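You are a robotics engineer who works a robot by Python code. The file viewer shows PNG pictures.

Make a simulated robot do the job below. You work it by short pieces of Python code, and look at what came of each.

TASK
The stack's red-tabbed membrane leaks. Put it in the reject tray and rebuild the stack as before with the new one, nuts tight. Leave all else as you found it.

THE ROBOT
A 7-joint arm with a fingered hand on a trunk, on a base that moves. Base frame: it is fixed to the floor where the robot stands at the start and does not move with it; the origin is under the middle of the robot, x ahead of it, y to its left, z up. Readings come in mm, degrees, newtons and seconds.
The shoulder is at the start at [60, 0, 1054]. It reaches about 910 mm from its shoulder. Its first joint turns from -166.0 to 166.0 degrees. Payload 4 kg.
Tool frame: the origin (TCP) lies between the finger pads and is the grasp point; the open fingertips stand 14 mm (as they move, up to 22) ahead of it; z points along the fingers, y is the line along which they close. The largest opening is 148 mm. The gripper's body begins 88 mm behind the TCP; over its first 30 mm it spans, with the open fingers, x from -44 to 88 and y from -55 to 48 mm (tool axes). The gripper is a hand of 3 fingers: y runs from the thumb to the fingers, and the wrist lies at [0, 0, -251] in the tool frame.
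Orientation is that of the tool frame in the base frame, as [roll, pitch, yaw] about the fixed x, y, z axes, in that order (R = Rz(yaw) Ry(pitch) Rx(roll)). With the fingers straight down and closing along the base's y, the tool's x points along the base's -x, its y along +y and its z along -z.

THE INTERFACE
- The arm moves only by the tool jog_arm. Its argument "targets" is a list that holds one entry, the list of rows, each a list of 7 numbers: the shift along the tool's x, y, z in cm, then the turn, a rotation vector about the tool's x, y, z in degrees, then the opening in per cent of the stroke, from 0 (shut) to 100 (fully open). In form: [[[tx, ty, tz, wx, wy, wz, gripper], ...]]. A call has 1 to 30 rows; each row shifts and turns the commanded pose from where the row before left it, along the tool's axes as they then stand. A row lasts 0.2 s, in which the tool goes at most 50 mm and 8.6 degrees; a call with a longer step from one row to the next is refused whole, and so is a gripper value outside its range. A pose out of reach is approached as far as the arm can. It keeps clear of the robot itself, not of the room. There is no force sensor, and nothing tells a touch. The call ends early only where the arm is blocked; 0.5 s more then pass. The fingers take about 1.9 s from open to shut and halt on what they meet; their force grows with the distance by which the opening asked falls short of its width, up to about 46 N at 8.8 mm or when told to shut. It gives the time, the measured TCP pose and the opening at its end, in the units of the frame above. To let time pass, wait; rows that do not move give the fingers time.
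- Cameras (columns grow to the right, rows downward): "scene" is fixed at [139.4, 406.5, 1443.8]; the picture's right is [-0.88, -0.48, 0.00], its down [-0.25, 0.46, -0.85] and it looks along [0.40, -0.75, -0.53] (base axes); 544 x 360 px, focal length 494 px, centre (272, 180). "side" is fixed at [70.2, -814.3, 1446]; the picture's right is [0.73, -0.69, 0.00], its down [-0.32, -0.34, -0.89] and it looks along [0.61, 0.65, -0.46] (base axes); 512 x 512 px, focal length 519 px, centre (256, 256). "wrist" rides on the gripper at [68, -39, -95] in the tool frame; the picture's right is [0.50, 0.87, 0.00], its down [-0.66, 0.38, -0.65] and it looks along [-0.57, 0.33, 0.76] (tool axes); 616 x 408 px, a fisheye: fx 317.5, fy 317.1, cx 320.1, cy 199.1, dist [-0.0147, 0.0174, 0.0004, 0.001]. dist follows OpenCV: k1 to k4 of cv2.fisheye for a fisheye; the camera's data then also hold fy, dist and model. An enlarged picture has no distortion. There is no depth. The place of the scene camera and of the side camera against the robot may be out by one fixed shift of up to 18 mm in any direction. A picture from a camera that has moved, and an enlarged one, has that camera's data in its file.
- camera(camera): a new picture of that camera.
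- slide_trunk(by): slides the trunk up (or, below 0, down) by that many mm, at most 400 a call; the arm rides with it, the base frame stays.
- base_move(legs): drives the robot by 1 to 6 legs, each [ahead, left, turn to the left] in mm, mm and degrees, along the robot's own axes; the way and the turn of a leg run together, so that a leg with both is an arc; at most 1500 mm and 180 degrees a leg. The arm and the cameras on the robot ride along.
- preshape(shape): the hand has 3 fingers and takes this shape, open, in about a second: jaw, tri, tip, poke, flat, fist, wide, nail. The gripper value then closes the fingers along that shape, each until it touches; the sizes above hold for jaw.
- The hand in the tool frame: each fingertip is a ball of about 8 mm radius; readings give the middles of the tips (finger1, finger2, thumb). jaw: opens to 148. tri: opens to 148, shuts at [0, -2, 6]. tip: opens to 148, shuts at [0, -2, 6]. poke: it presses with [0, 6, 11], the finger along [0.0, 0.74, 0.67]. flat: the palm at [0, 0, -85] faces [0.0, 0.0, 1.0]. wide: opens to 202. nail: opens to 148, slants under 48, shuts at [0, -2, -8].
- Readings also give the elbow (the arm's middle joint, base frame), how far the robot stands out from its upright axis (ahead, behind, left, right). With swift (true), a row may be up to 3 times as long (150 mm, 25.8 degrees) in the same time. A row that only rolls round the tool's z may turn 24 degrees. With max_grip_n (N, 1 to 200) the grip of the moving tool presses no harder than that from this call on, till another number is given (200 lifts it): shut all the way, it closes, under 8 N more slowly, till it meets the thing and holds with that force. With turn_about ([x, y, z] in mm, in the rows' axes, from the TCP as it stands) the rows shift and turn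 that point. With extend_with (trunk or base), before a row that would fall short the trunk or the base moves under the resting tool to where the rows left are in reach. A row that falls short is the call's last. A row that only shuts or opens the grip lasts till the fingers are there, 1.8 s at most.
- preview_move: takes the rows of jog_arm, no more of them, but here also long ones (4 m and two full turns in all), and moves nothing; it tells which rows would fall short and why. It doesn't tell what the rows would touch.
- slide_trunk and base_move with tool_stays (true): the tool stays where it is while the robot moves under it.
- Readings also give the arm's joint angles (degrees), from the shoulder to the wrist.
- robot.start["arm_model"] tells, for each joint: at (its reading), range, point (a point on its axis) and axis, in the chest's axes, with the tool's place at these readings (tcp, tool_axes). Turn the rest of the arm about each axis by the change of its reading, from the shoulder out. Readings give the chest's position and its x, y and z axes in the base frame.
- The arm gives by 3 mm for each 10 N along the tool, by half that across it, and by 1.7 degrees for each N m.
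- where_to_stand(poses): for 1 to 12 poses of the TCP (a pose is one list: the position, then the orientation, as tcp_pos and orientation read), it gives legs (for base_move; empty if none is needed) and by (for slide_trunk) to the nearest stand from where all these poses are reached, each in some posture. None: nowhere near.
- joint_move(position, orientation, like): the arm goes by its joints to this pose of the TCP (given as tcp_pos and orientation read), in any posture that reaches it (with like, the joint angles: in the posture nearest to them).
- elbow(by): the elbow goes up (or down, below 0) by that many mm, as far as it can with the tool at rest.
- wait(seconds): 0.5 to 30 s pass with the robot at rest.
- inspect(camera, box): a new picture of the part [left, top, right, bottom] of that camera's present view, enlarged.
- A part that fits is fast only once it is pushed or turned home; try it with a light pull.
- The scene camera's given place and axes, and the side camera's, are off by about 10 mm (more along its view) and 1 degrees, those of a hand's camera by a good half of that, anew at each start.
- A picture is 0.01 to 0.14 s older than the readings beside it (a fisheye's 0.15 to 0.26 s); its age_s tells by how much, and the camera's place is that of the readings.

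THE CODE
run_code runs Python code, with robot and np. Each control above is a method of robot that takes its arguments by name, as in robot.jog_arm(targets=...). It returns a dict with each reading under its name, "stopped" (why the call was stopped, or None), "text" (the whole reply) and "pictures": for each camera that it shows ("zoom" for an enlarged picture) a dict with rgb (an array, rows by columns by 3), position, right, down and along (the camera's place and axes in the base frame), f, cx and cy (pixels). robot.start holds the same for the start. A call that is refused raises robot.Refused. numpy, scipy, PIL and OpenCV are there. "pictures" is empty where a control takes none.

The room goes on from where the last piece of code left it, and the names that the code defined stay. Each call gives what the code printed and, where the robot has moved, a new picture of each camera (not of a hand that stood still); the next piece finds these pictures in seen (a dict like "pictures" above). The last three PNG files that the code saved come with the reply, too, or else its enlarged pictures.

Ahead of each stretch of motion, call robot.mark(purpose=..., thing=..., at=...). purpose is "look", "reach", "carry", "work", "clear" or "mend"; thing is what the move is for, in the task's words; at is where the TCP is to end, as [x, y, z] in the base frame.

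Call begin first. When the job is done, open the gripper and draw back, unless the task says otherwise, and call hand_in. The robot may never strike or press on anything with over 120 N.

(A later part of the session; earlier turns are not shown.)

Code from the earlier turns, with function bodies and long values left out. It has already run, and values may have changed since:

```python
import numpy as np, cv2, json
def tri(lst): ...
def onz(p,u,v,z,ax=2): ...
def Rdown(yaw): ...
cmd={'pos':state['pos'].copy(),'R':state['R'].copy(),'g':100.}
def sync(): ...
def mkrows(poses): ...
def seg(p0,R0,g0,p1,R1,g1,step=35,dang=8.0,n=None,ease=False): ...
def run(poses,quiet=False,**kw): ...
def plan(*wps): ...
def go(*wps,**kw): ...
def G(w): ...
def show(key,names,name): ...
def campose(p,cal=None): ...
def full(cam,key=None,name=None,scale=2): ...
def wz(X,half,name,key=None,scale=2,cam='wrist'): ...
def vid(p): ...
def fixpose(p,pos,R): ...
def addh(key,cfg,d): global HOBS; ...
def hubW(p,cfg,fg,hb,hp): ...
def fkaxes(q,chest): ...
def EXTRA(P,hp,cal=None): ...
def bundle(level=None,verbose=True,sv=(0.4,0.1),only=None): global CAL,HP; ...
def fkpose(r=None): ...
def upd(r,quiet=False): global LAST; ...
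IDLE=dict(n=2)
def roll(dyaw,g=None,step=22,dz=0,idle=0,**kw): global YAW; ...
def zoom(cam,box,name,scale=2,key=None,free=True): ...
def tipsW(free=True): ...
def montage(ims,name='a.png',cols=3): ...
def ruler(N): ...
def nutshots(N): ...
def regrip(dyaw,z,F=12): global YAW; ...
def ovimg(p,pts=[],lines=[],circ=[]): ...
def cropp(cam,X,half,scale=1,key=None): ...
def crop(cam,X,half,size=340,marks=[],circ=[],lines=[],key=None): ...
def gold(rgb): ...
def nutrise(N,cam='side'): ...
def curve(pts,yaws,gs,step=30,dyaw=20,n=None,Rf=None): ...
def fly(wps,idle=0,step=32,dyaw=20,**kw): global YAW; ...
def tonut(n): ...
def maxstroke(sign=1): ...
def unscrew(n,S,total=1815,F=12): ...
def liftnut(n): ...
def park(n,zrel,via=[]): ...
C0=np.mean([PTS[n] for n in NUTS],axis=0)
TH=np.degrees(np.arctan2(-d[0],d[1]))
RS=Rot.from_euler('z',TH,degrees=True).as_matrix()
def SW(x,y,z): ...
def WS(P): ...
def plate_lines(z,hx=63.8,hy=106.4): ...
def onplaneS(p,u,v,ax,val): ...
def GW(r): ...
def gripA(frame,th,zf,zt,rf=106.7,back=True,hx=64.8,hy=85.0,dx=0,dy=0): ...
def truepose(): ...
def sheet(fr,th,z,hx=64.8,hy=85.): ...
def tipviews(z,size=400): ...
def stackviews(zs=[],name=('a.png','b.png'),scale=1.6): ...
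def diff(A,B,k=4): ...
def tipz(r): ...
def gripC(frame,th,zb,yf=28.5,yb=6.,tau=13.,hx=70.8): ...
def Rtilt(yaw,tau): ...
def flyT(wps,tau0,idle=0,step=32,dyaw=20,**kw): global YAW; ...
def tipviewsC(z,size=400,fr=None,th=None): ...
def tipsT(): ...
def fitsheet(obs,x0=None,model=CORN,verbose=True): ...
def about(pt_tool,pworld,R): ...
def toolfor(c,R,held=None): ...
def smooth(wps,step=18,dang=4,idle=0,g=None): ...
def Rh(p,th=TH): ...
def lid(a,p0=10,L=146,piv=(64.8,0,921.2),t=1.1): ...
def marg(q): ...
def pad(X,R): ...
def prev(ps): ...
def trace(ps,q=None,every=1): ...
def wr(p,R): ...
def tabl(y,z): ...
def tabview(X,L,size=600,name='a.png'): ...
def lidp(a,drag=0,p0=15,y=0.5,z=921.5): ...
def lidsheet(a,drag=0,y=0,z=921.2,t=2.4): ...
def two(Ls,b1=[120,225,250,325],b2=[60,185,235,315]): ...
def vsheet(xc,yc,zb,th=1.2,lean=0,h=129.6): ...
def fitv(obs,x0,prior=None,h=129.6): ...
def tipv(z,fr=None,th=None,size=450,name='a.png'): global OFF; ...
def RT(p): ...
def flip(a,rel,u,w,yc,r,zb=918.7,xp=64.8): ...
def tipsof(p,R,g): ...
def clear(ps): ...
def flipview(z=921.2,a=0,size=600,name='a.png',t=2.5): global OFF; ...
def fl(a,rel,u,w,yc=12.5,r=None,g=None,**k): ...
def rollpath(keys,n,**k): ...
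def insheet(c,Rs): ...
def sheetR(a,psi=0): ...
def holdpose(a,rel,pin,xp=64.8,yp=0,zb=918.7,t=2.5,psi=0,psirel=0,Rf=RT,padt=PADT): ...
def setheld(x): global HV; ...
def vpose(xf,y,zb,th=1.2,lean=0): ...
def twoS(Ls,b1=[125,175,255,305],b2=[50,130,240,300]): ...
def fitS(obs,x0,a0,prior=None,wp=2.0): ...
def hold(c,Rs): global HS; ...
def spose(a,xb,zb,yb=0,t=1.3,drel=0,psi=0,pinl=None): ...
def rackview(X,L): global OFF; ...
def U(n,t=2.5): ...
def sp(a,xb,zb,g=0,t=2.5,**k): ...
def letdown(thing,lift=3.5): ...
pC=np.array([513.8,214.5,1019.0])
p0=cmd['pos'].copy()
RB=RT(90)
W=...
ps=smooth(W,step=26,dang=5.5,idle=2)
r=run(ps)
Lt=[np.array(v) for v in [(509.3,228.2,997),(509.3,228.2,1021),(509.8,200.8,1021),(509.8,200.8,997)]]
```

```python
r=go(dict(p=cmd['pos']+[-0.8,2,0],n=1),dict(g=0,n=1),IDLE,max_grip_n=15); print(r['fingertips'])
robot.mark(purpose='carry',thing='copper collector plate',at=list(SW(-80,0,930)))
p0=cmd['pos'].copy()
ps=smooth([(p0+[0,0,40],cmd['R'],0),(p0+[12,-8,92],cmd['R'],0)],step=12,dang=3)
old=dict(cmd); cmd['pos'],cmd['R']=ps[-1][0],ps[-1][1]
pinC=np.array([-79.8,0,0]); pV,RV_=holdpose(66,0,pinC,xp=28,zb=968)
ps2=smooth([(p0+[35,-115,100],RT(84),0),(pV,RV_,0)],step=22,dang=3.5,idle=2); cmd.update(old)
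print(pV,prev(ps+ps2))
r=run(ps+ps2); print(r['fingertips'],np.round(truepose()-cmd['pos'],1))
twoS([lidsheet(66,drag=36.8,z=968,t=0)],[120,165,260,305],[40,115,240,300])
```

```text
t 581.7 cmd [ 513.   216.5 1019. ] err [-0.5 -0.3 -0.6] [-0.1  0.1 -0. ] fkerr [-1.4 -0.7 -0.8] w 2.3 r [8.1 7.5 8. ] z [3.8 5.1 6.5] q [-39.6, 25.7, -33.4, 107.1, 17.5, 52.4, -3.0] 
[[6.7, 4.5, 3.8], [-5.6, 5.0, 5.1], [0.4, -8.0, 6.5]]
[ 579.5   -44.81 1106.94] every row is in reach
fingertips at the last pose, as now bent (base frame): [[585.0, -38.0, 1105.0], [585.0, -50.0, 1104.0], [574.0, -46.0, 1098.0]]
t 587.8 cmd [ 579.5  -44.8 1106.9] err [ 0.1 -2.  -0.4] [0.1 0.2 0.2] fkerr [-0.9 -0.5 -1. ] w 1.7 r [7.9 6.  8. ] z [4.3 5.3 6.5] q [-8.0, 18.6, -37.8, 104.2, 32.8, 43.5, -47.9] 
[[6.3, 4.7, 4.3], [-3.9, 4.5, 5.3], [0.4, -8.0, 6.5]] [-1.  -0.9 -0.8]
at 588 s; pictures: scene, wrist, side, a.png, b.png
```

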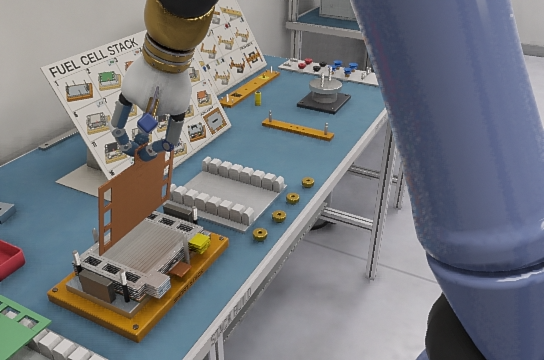

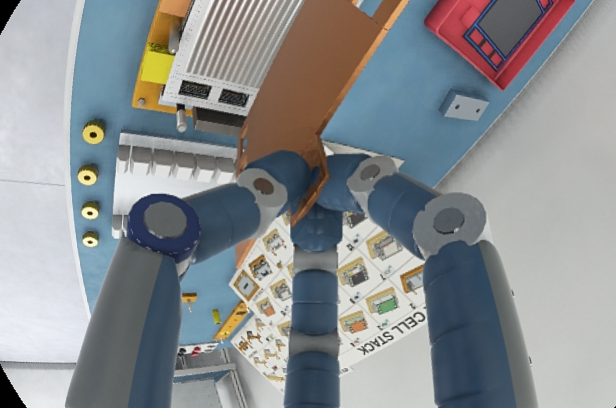

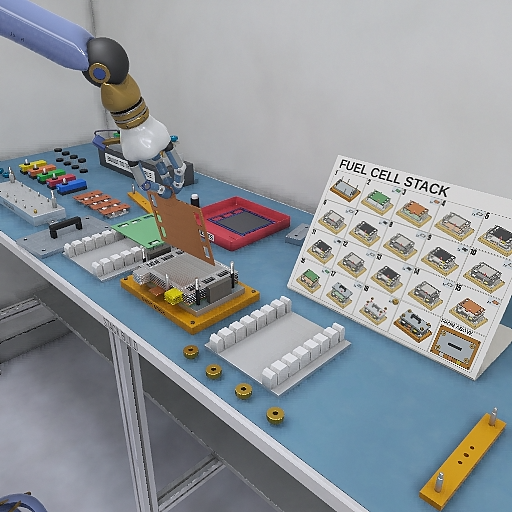

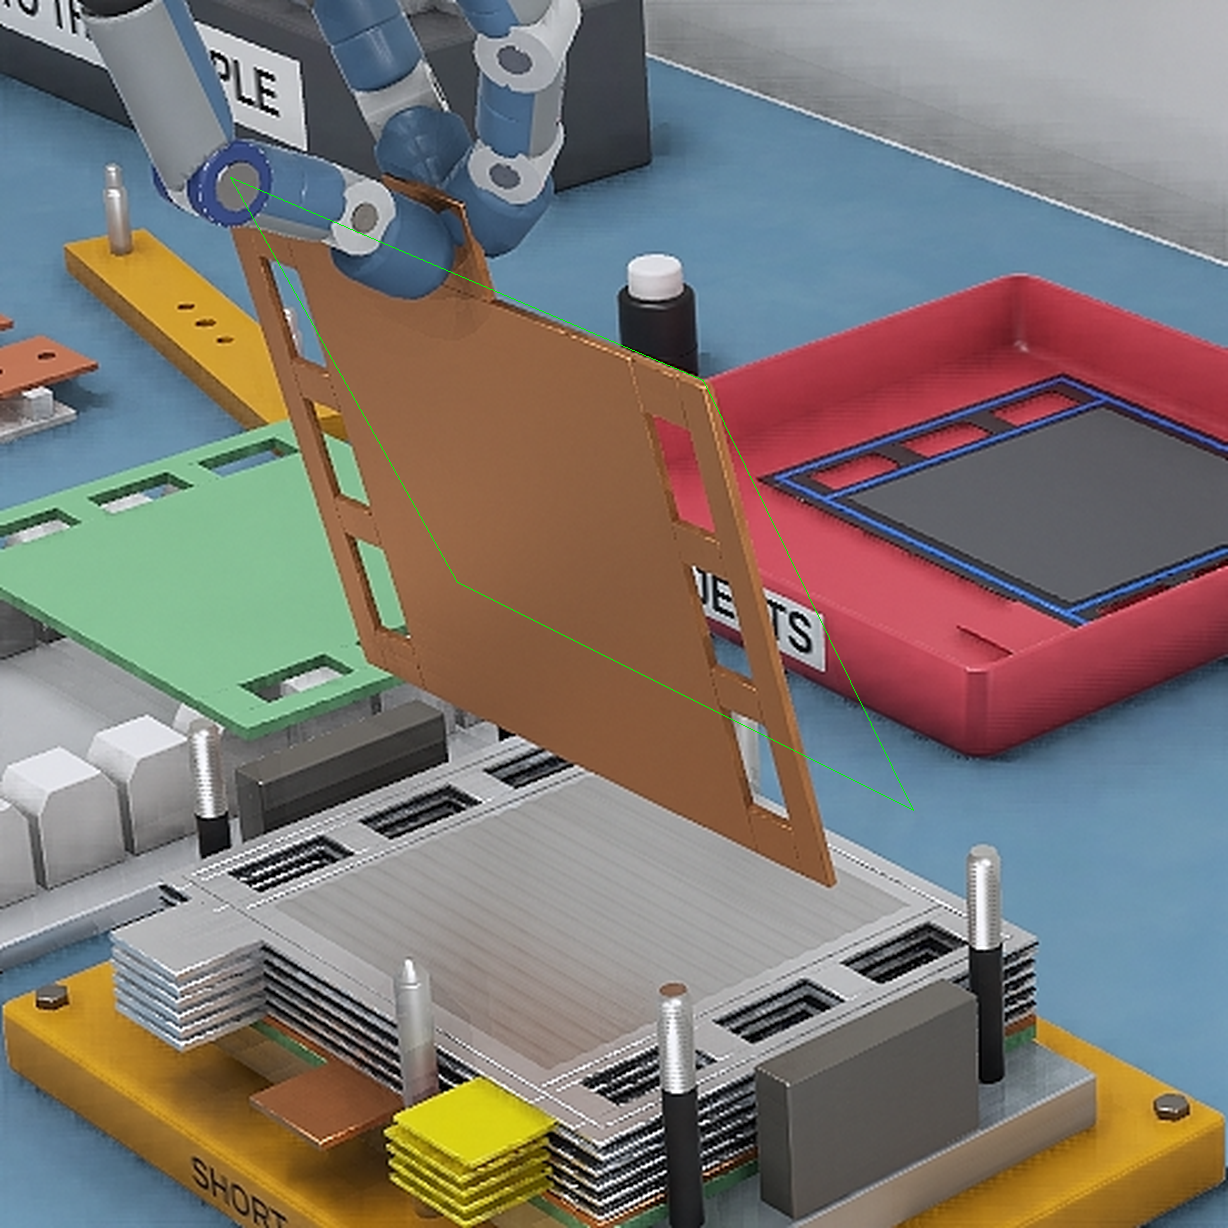

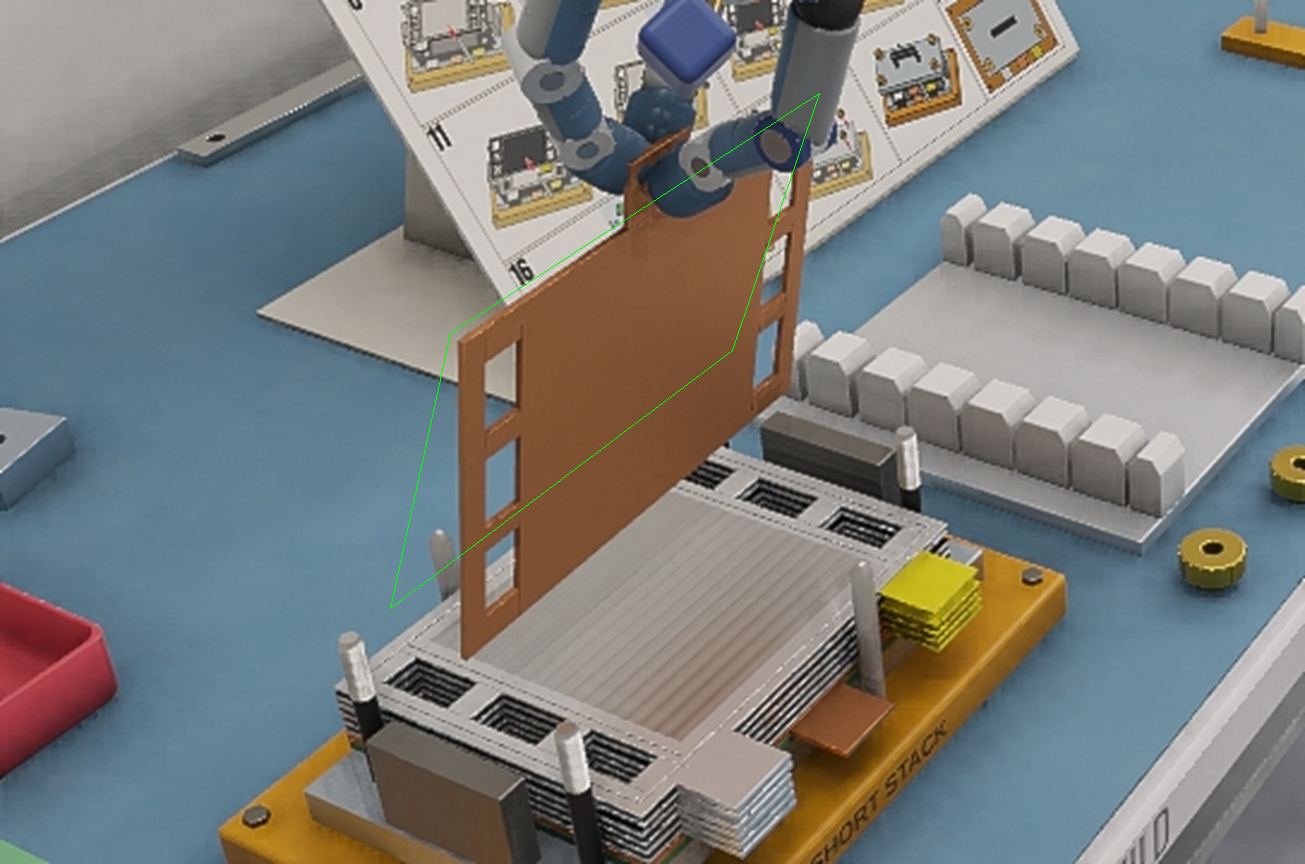

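```python
c,Rs=fitS([('t',U('BR',2.4),829,886),('t',U('BL',2.4),368,662),('t',U('FR',2.4),700,388),('t2',U('BL',2.4),469,657),('t2',U('FL',2.4),466,345),('t2',U('BR',2.4),788,392)],SW(-15,0,1022),78)
hold(c,Rs); E=truepose()-cmd['pos']
A0=float(np.degrees(np.arcsin(-Rs[2,0]))); print(A0)
ps=smooth([sp(A0,14,950,t=2.4),sp(A0,30,926.5,t=2.4)],step=9,dang=2,idle=3); print(prev(ps))
r=run(ps); print(r['fingertips'],np.round(truepose()-cmd['pos'],1))
twoS([lidsheet(A0,drag=34.8,z=926.5,t=0)],[125,190,255,320],[55,150,235,300])
```

```text
roll,pitch,yaw [-2.25 77.29 -1.05] rms 2.6
{'FL': [-27.0, 84.7, 1084.1], 'FR': [-23.6, -85.3, 1085.5], 'BL': [1.5, 84.1, 957.7], 'BR': [4.9, -85.8, 959.1]}
pinch in sheet [-80.6  -0.6  -1.9] rel [  1.2 -11.3   0.1] E [-1.  -0.9 -0.8]
77.28856313699421
every row is in reach
fingertips at the last pose, as now bent (base frame): [[614.0, -39.0, 1073.0], [614.0, -49.0, 1072.0], [603.0, -44.0, 1066.0]]
t 590.0 cmd [ 608.6  -44.1 1075.6] err [ 0.3  0.1 -0.5] [-0.1 -0.1  0.3] fkerr [-1.4 -0.6 -0.7] w 1.4 r [8.6 6.  8. ] z [3.4 5.3 6.5] q [-5.3, 24.8, -34.5, 101.4, 37.7, 40.9, -49.3] 
[[5.9, 6.3, 3.4], [-3.9, 4.5, 5.3], [0.4, -8.0, 6.5]] [-0.7 -0.6 -0.9]
at 590 s; pictures: scene, wrist, side, a.png, b.png
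```

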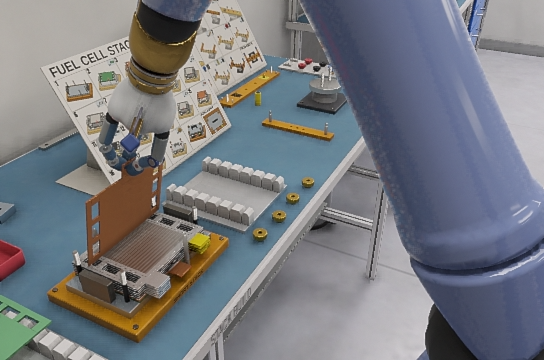

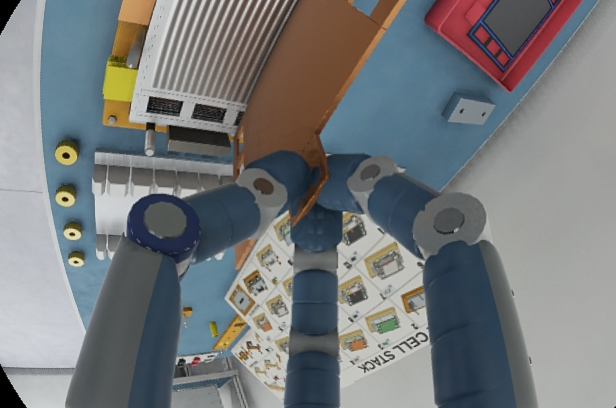

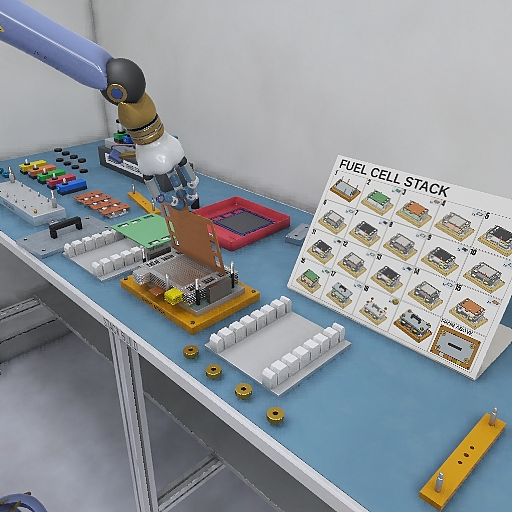

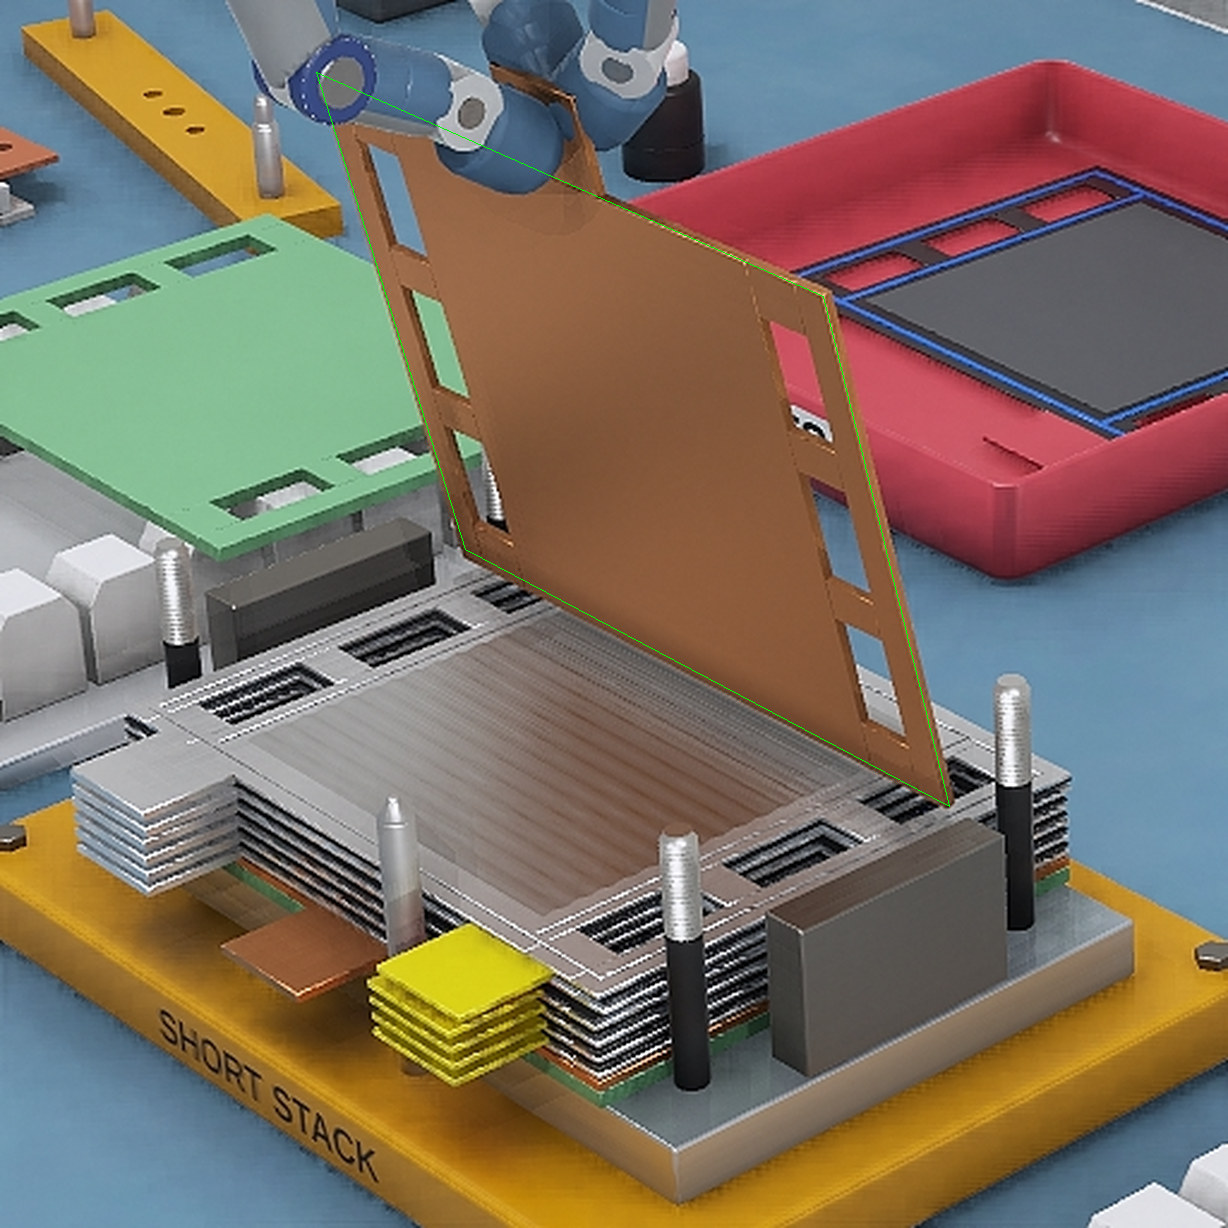

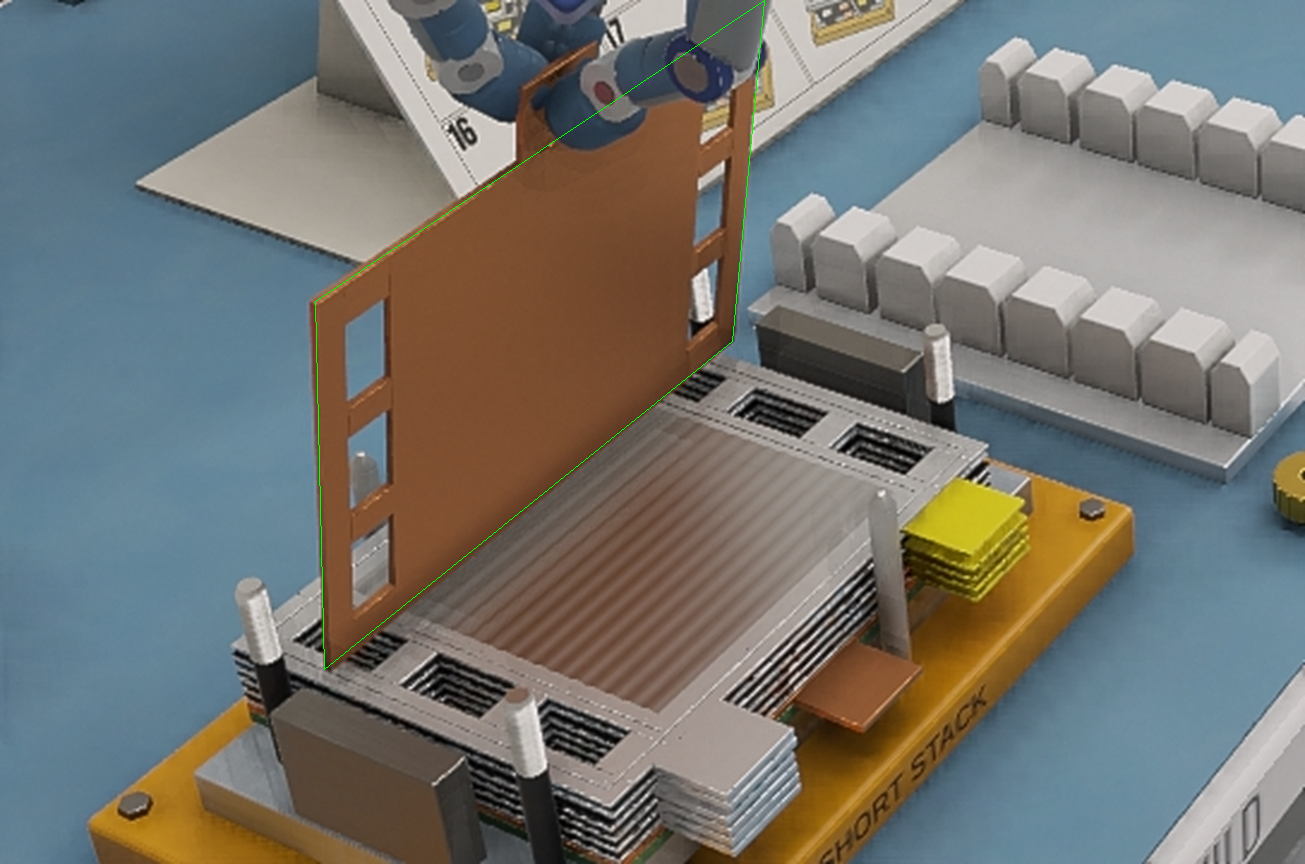

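```python
E=np.array([-0.6,-0.5,-1.2]); T24=dict(t=2.4)
ps=smooth([sp(A0,45,925,**T24),sp(A0,61,923.5,**T24),sp(A0,61.5,921.3,**T24)],step=6,dang=2)
ps+=[sp(a,61.5+0.8*(A0-a)/27,921.2,drel=11.3*(A0-a)/27.3,**T24) for a in (76,74,71,68,65,62,59,56,53,51,50,50,50)]
print(len(ps),prev(ps)); r=run(ps); print(r['fingertips'],np.round(truepose()-cmd['pos'],1))
twoS([lidsheet(50,drag=2.5,z=921.2,t=2.4)],[125,200,255,320],[55,160,235,300])
```

```text
22 every row is in reach
fingertips at the last pose, as now bent (base frame): [[583.0, -40.0, 1041.0], [583.0, -50.0, 1039.0], [574.0, -46.0, 1030.0]]
t 594.5 cmd [ 577.2  -45.  1040.3] err [-2.5  0.4  0.5] [ 0.  -0.1  0. ] fkerr [-2.3 -0.8  0.6] w 1.8 r [7.9 6.  8. ] z [3.9 5.3 6.5] q [15.9, 17.4, -13.0, 123.6, 84.1, 21.6, -103.1] 
[[5.9, 5.3, 3.9], [-3.9, 4.5, 5.3], [0.4, -8.0, 6.5]] [-2.7 -0.8  0.9]
at 595 s; pictures: scene, wrist, side, a.png, b.png
```

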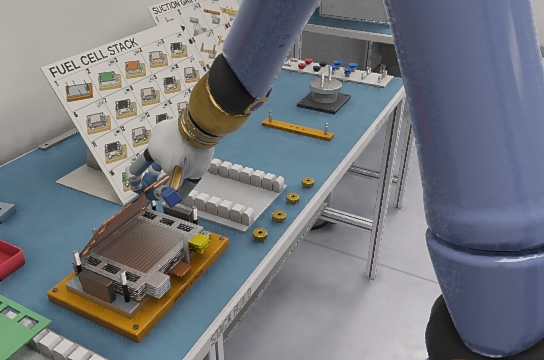

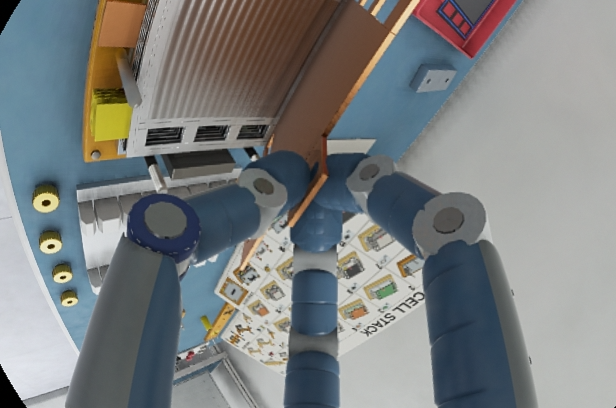

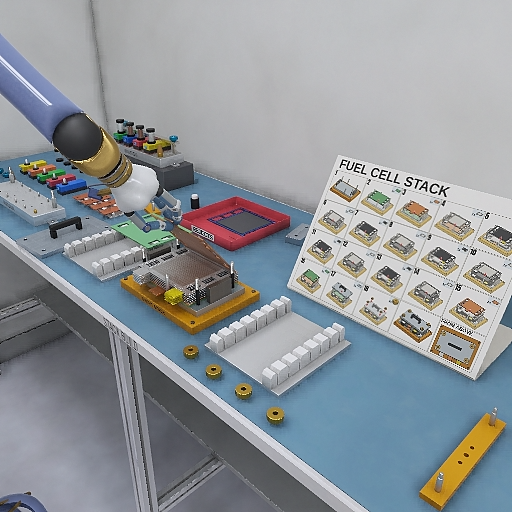

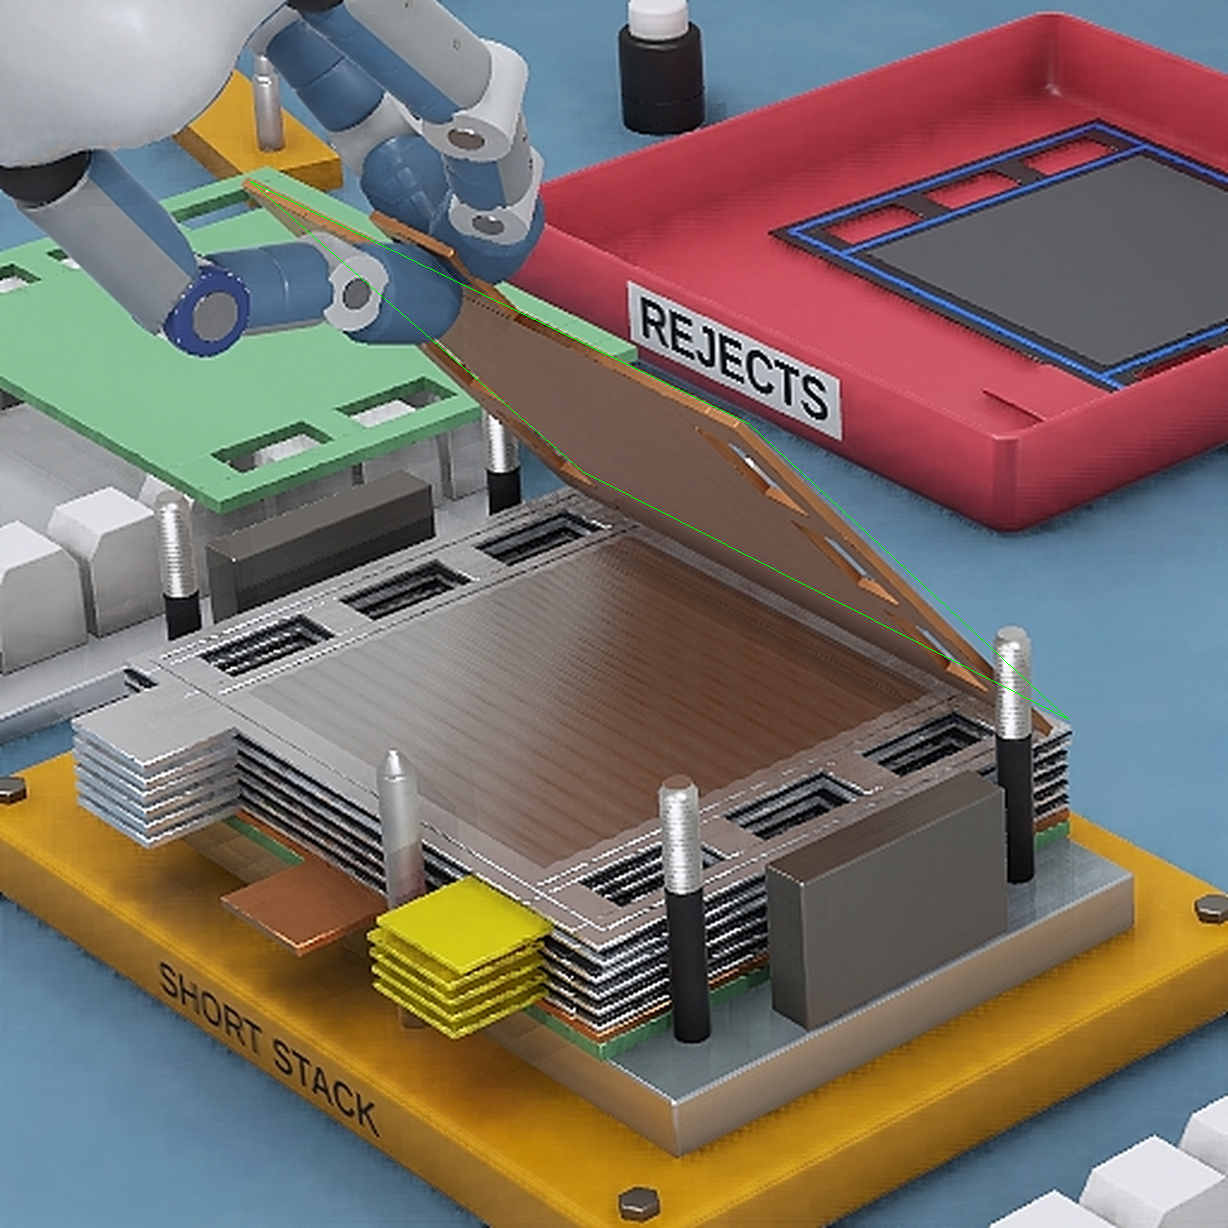

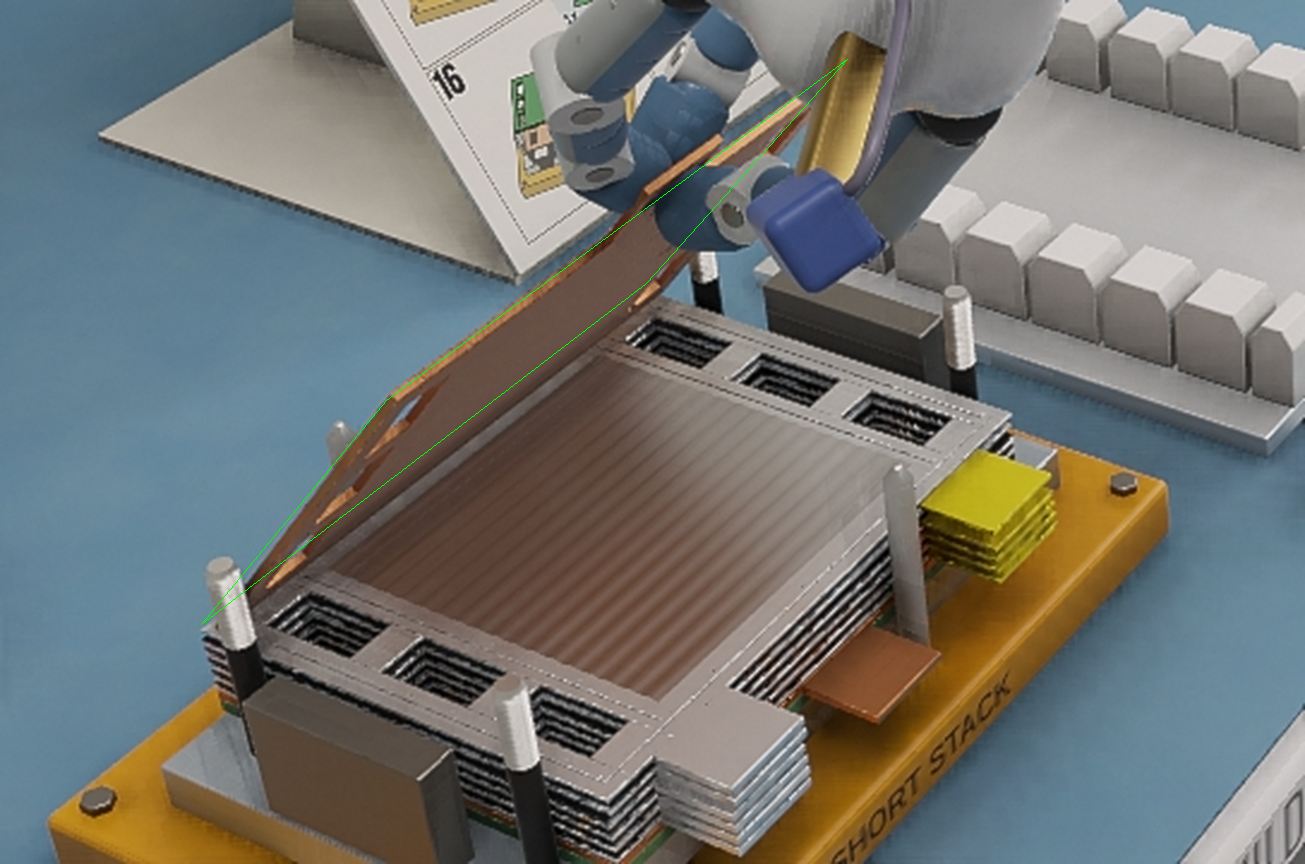

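```python
ps=[sp(a,np.interp(a,[22,30,40,50],[63.3,62.5,60.5,61]),921.2,drel=11.3+np.interp(a,[22,50],[10,0]),**T24) for a in (49,47,44.5,42,39,36,33,30,27.5,25,23.3,22.3,22,22,22)]
print(len(ps),prev(ps)); r=run(ps); print(r['fingertips'],np.round(truepose()-cmd['pos'],1))
twoS([lidsheet(22,drag=1.5,z=921.2,t=2.4)],[125,222,250,320],[65,185,225,300])
```

```text
15 every row is in reach
fingertips at the last pose, as now bent (base frame): [[540.0, -41.0, 984.0], [540.0, -51.0, 984.0], [534.0, -46.0, 972.0]]
t 597.8 cmd [534.8 -45.7 982.8] err [ 0.3 -0.5  1.1] [ 0.2 -0.4  0. ] fkerr [-1.3 -1.1  0.3] w 1.4 r [7.9 6.  8. ] z [3.9 5.3 6.5] q [19.4, 30.0, -18.2, 140.8, 135.7, 56.1, -162.4] 
[[5.9, 5.3, 3.9], [-3.9, 4.5, 5.3], [0.4, -8.0, 6.5]] [-0.8 -1.1  0.6]
at 598 s; pictures: scene, wrist, side, a.png, b.png
```

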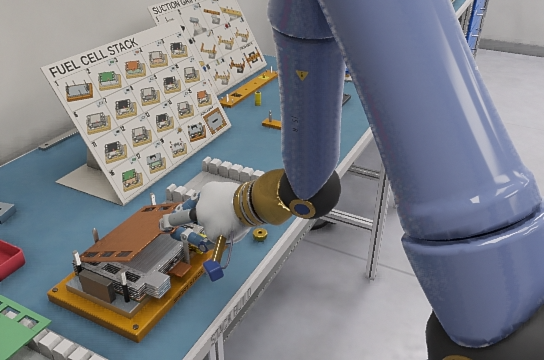

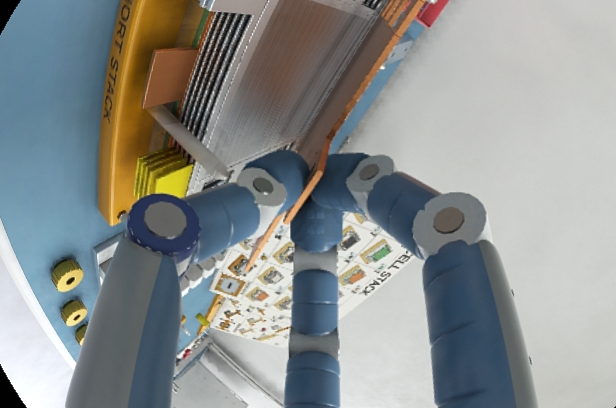

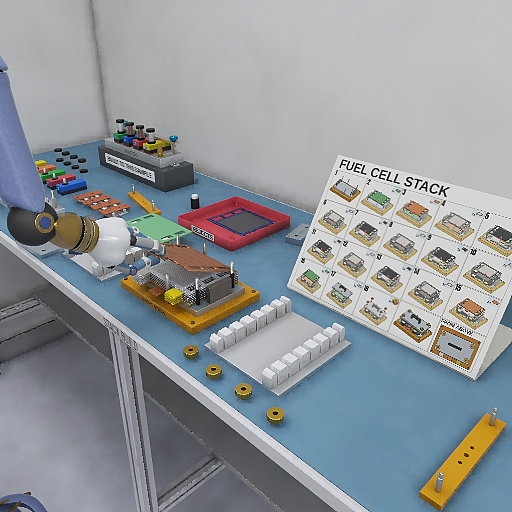

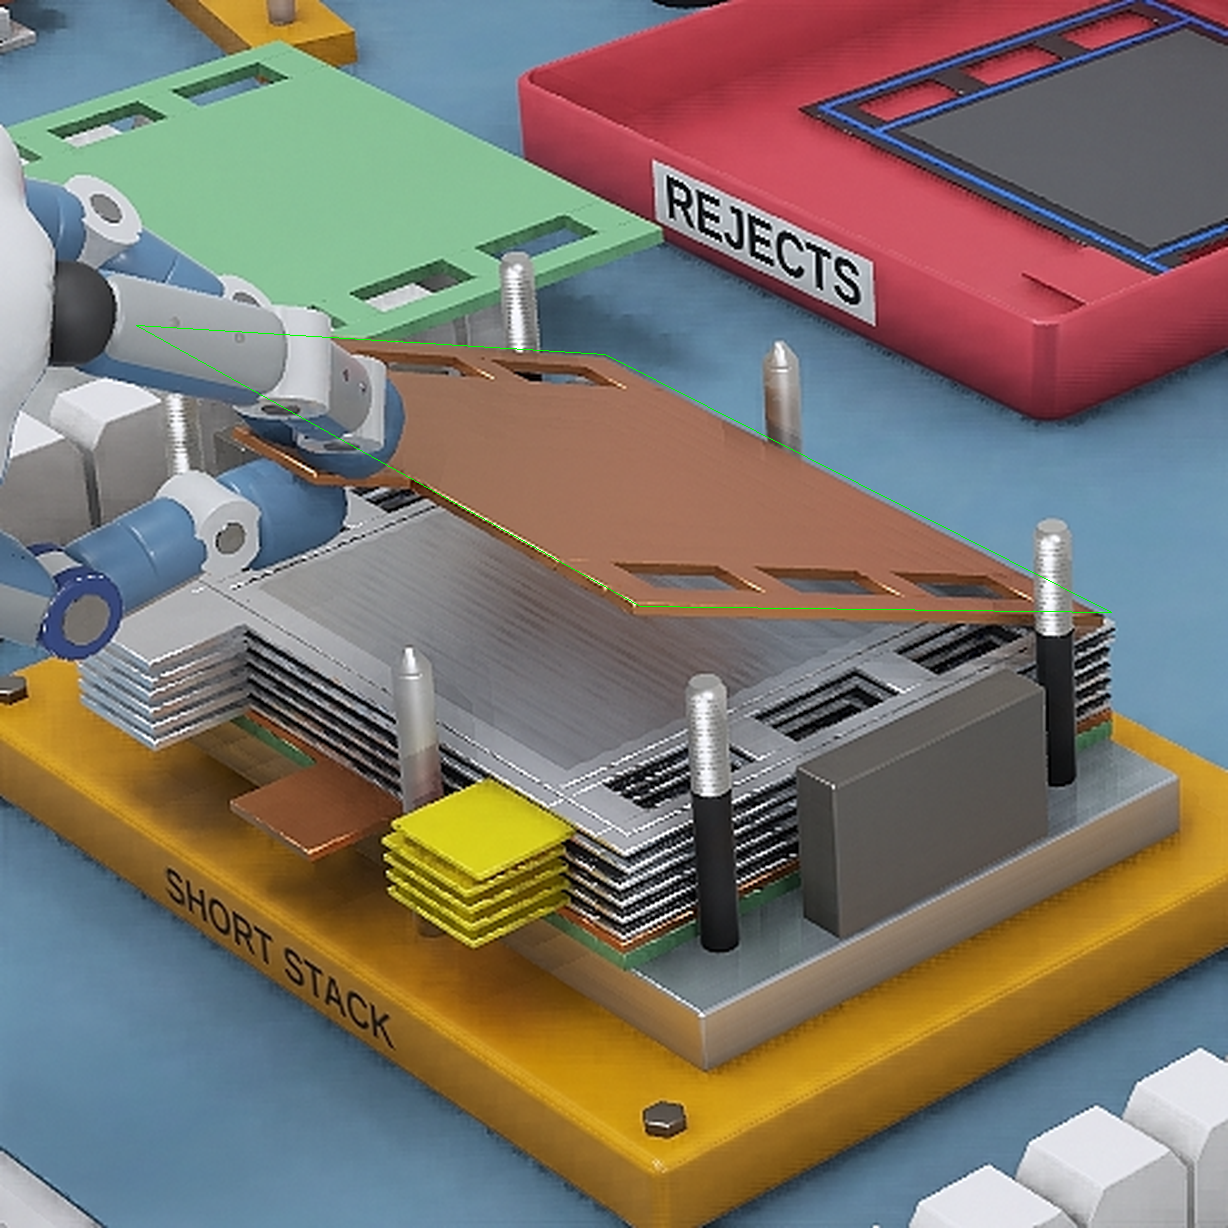

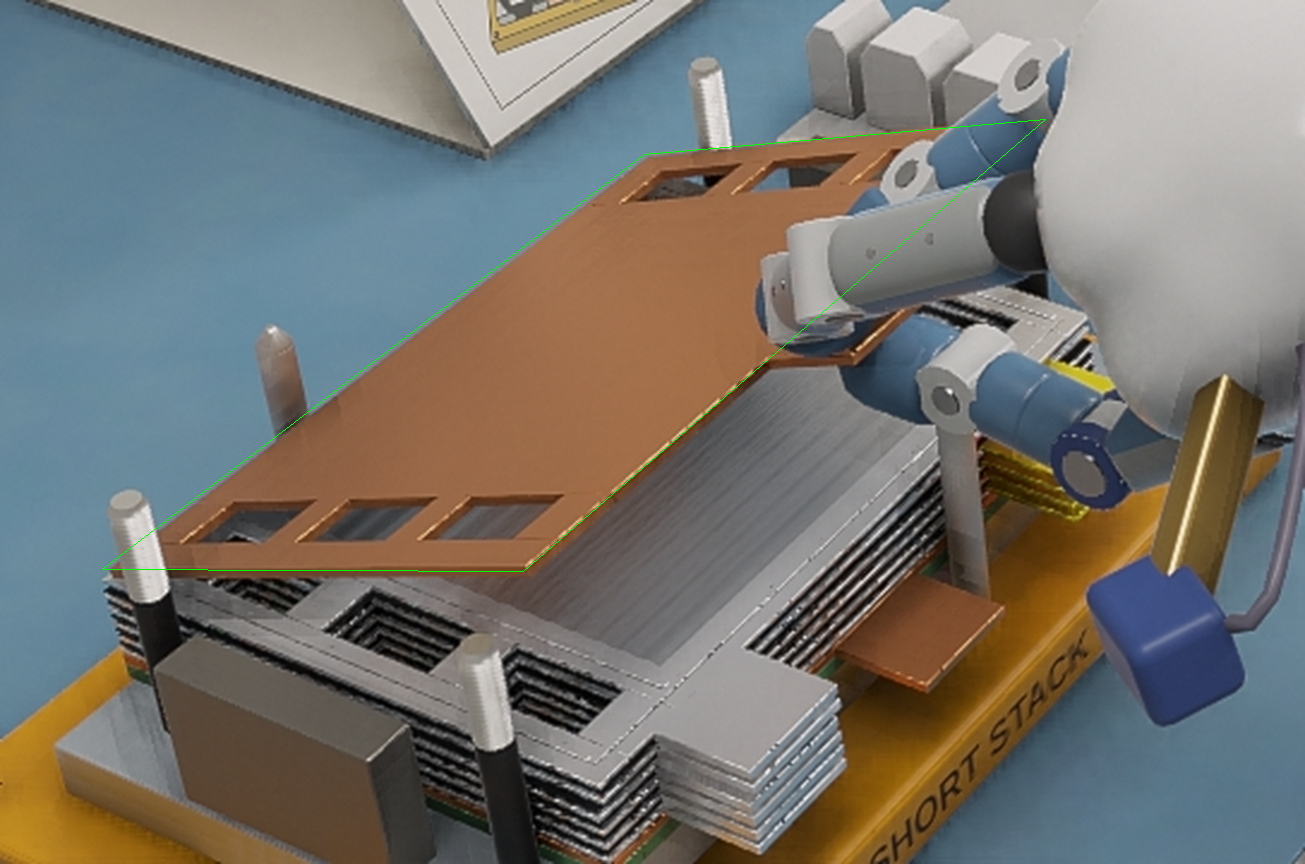

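```python
c,Rs=fitS([('t','FR',636,606),('t','BR',1106,615),('t','BL',599,356),('t2','FL',524,571),('t2','BR',647,155),('t2','BL',110,569)],SW(5,0,946),22)
hold(c,Rs); E=truepose()-cmd['pos']
ps=[sp(a,np.interp(a,[10,22],[64.0,63.0]),921.1,drel=(22-a)*1.15,**T24) for a in (21.3,20,18.7,17.4,16.2,15,13.8,12.6,11.3,10,8.7,7.5,7,7,7)]
print(prev(ps)); r=run(ps); print(r['fingertips'],np.round(truepose()-cmd['pos'],1),[np.round(WS(t),1) for t in tipsT()])
twoS([lidsheet(7,drag=0.6,z=921.2,t=2.4)],[125,232,250,320],[65,195,225,305])
```

```text
roll,pitch,yaw [ 0.05 22.26  0.01] rms 1.6
{'FL': [-57.0, 85.1, 972.7], 'FR': [-57.1, -84.9, 972.6], 'BL': [62.9, 85.1, 923.6], 'BR': [62.9, -84.9, 923.5]}
pinch in sheet [-80.3  -1.2  -0.6] rel [ 1.2  9.7 -0.1] E [-0.8 -1.1  0.6]
every row is in reach
fingertips at the last pose, as now bent (base frame): [[532.0, -41.0, 947.0], [533.0, -51.0, 946.0], [526.0, -47.0, 935.0]]
t 600.9 cmd [526.9 -45.8 945.5] err [-1.6 -0.9 -0.5] [ 0.1 -0.6  0.1] fkerr [-1.9 -0.7  0.3] w 1.2 r [ 7.9  6.  10.8] z [3.9 5.3 7.2] q [19.5, 36.6, -18.3, 140.5, 138.1, 60.0, -165.7] 
[[5.9, 5.3, 3.9], [-3.9, 4.5, 5.3], [-0.5, -10.8, 7.2]] [-1.8 -1.4 -0.3] [array([-77.4,   4.3, 947.6]), array([-76.8,  -5.5, 946. ]), array([-83.6,  -1.8, 932.3])]
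at 601 s; pictures: scene, wrist, side, a.png, b.png
```

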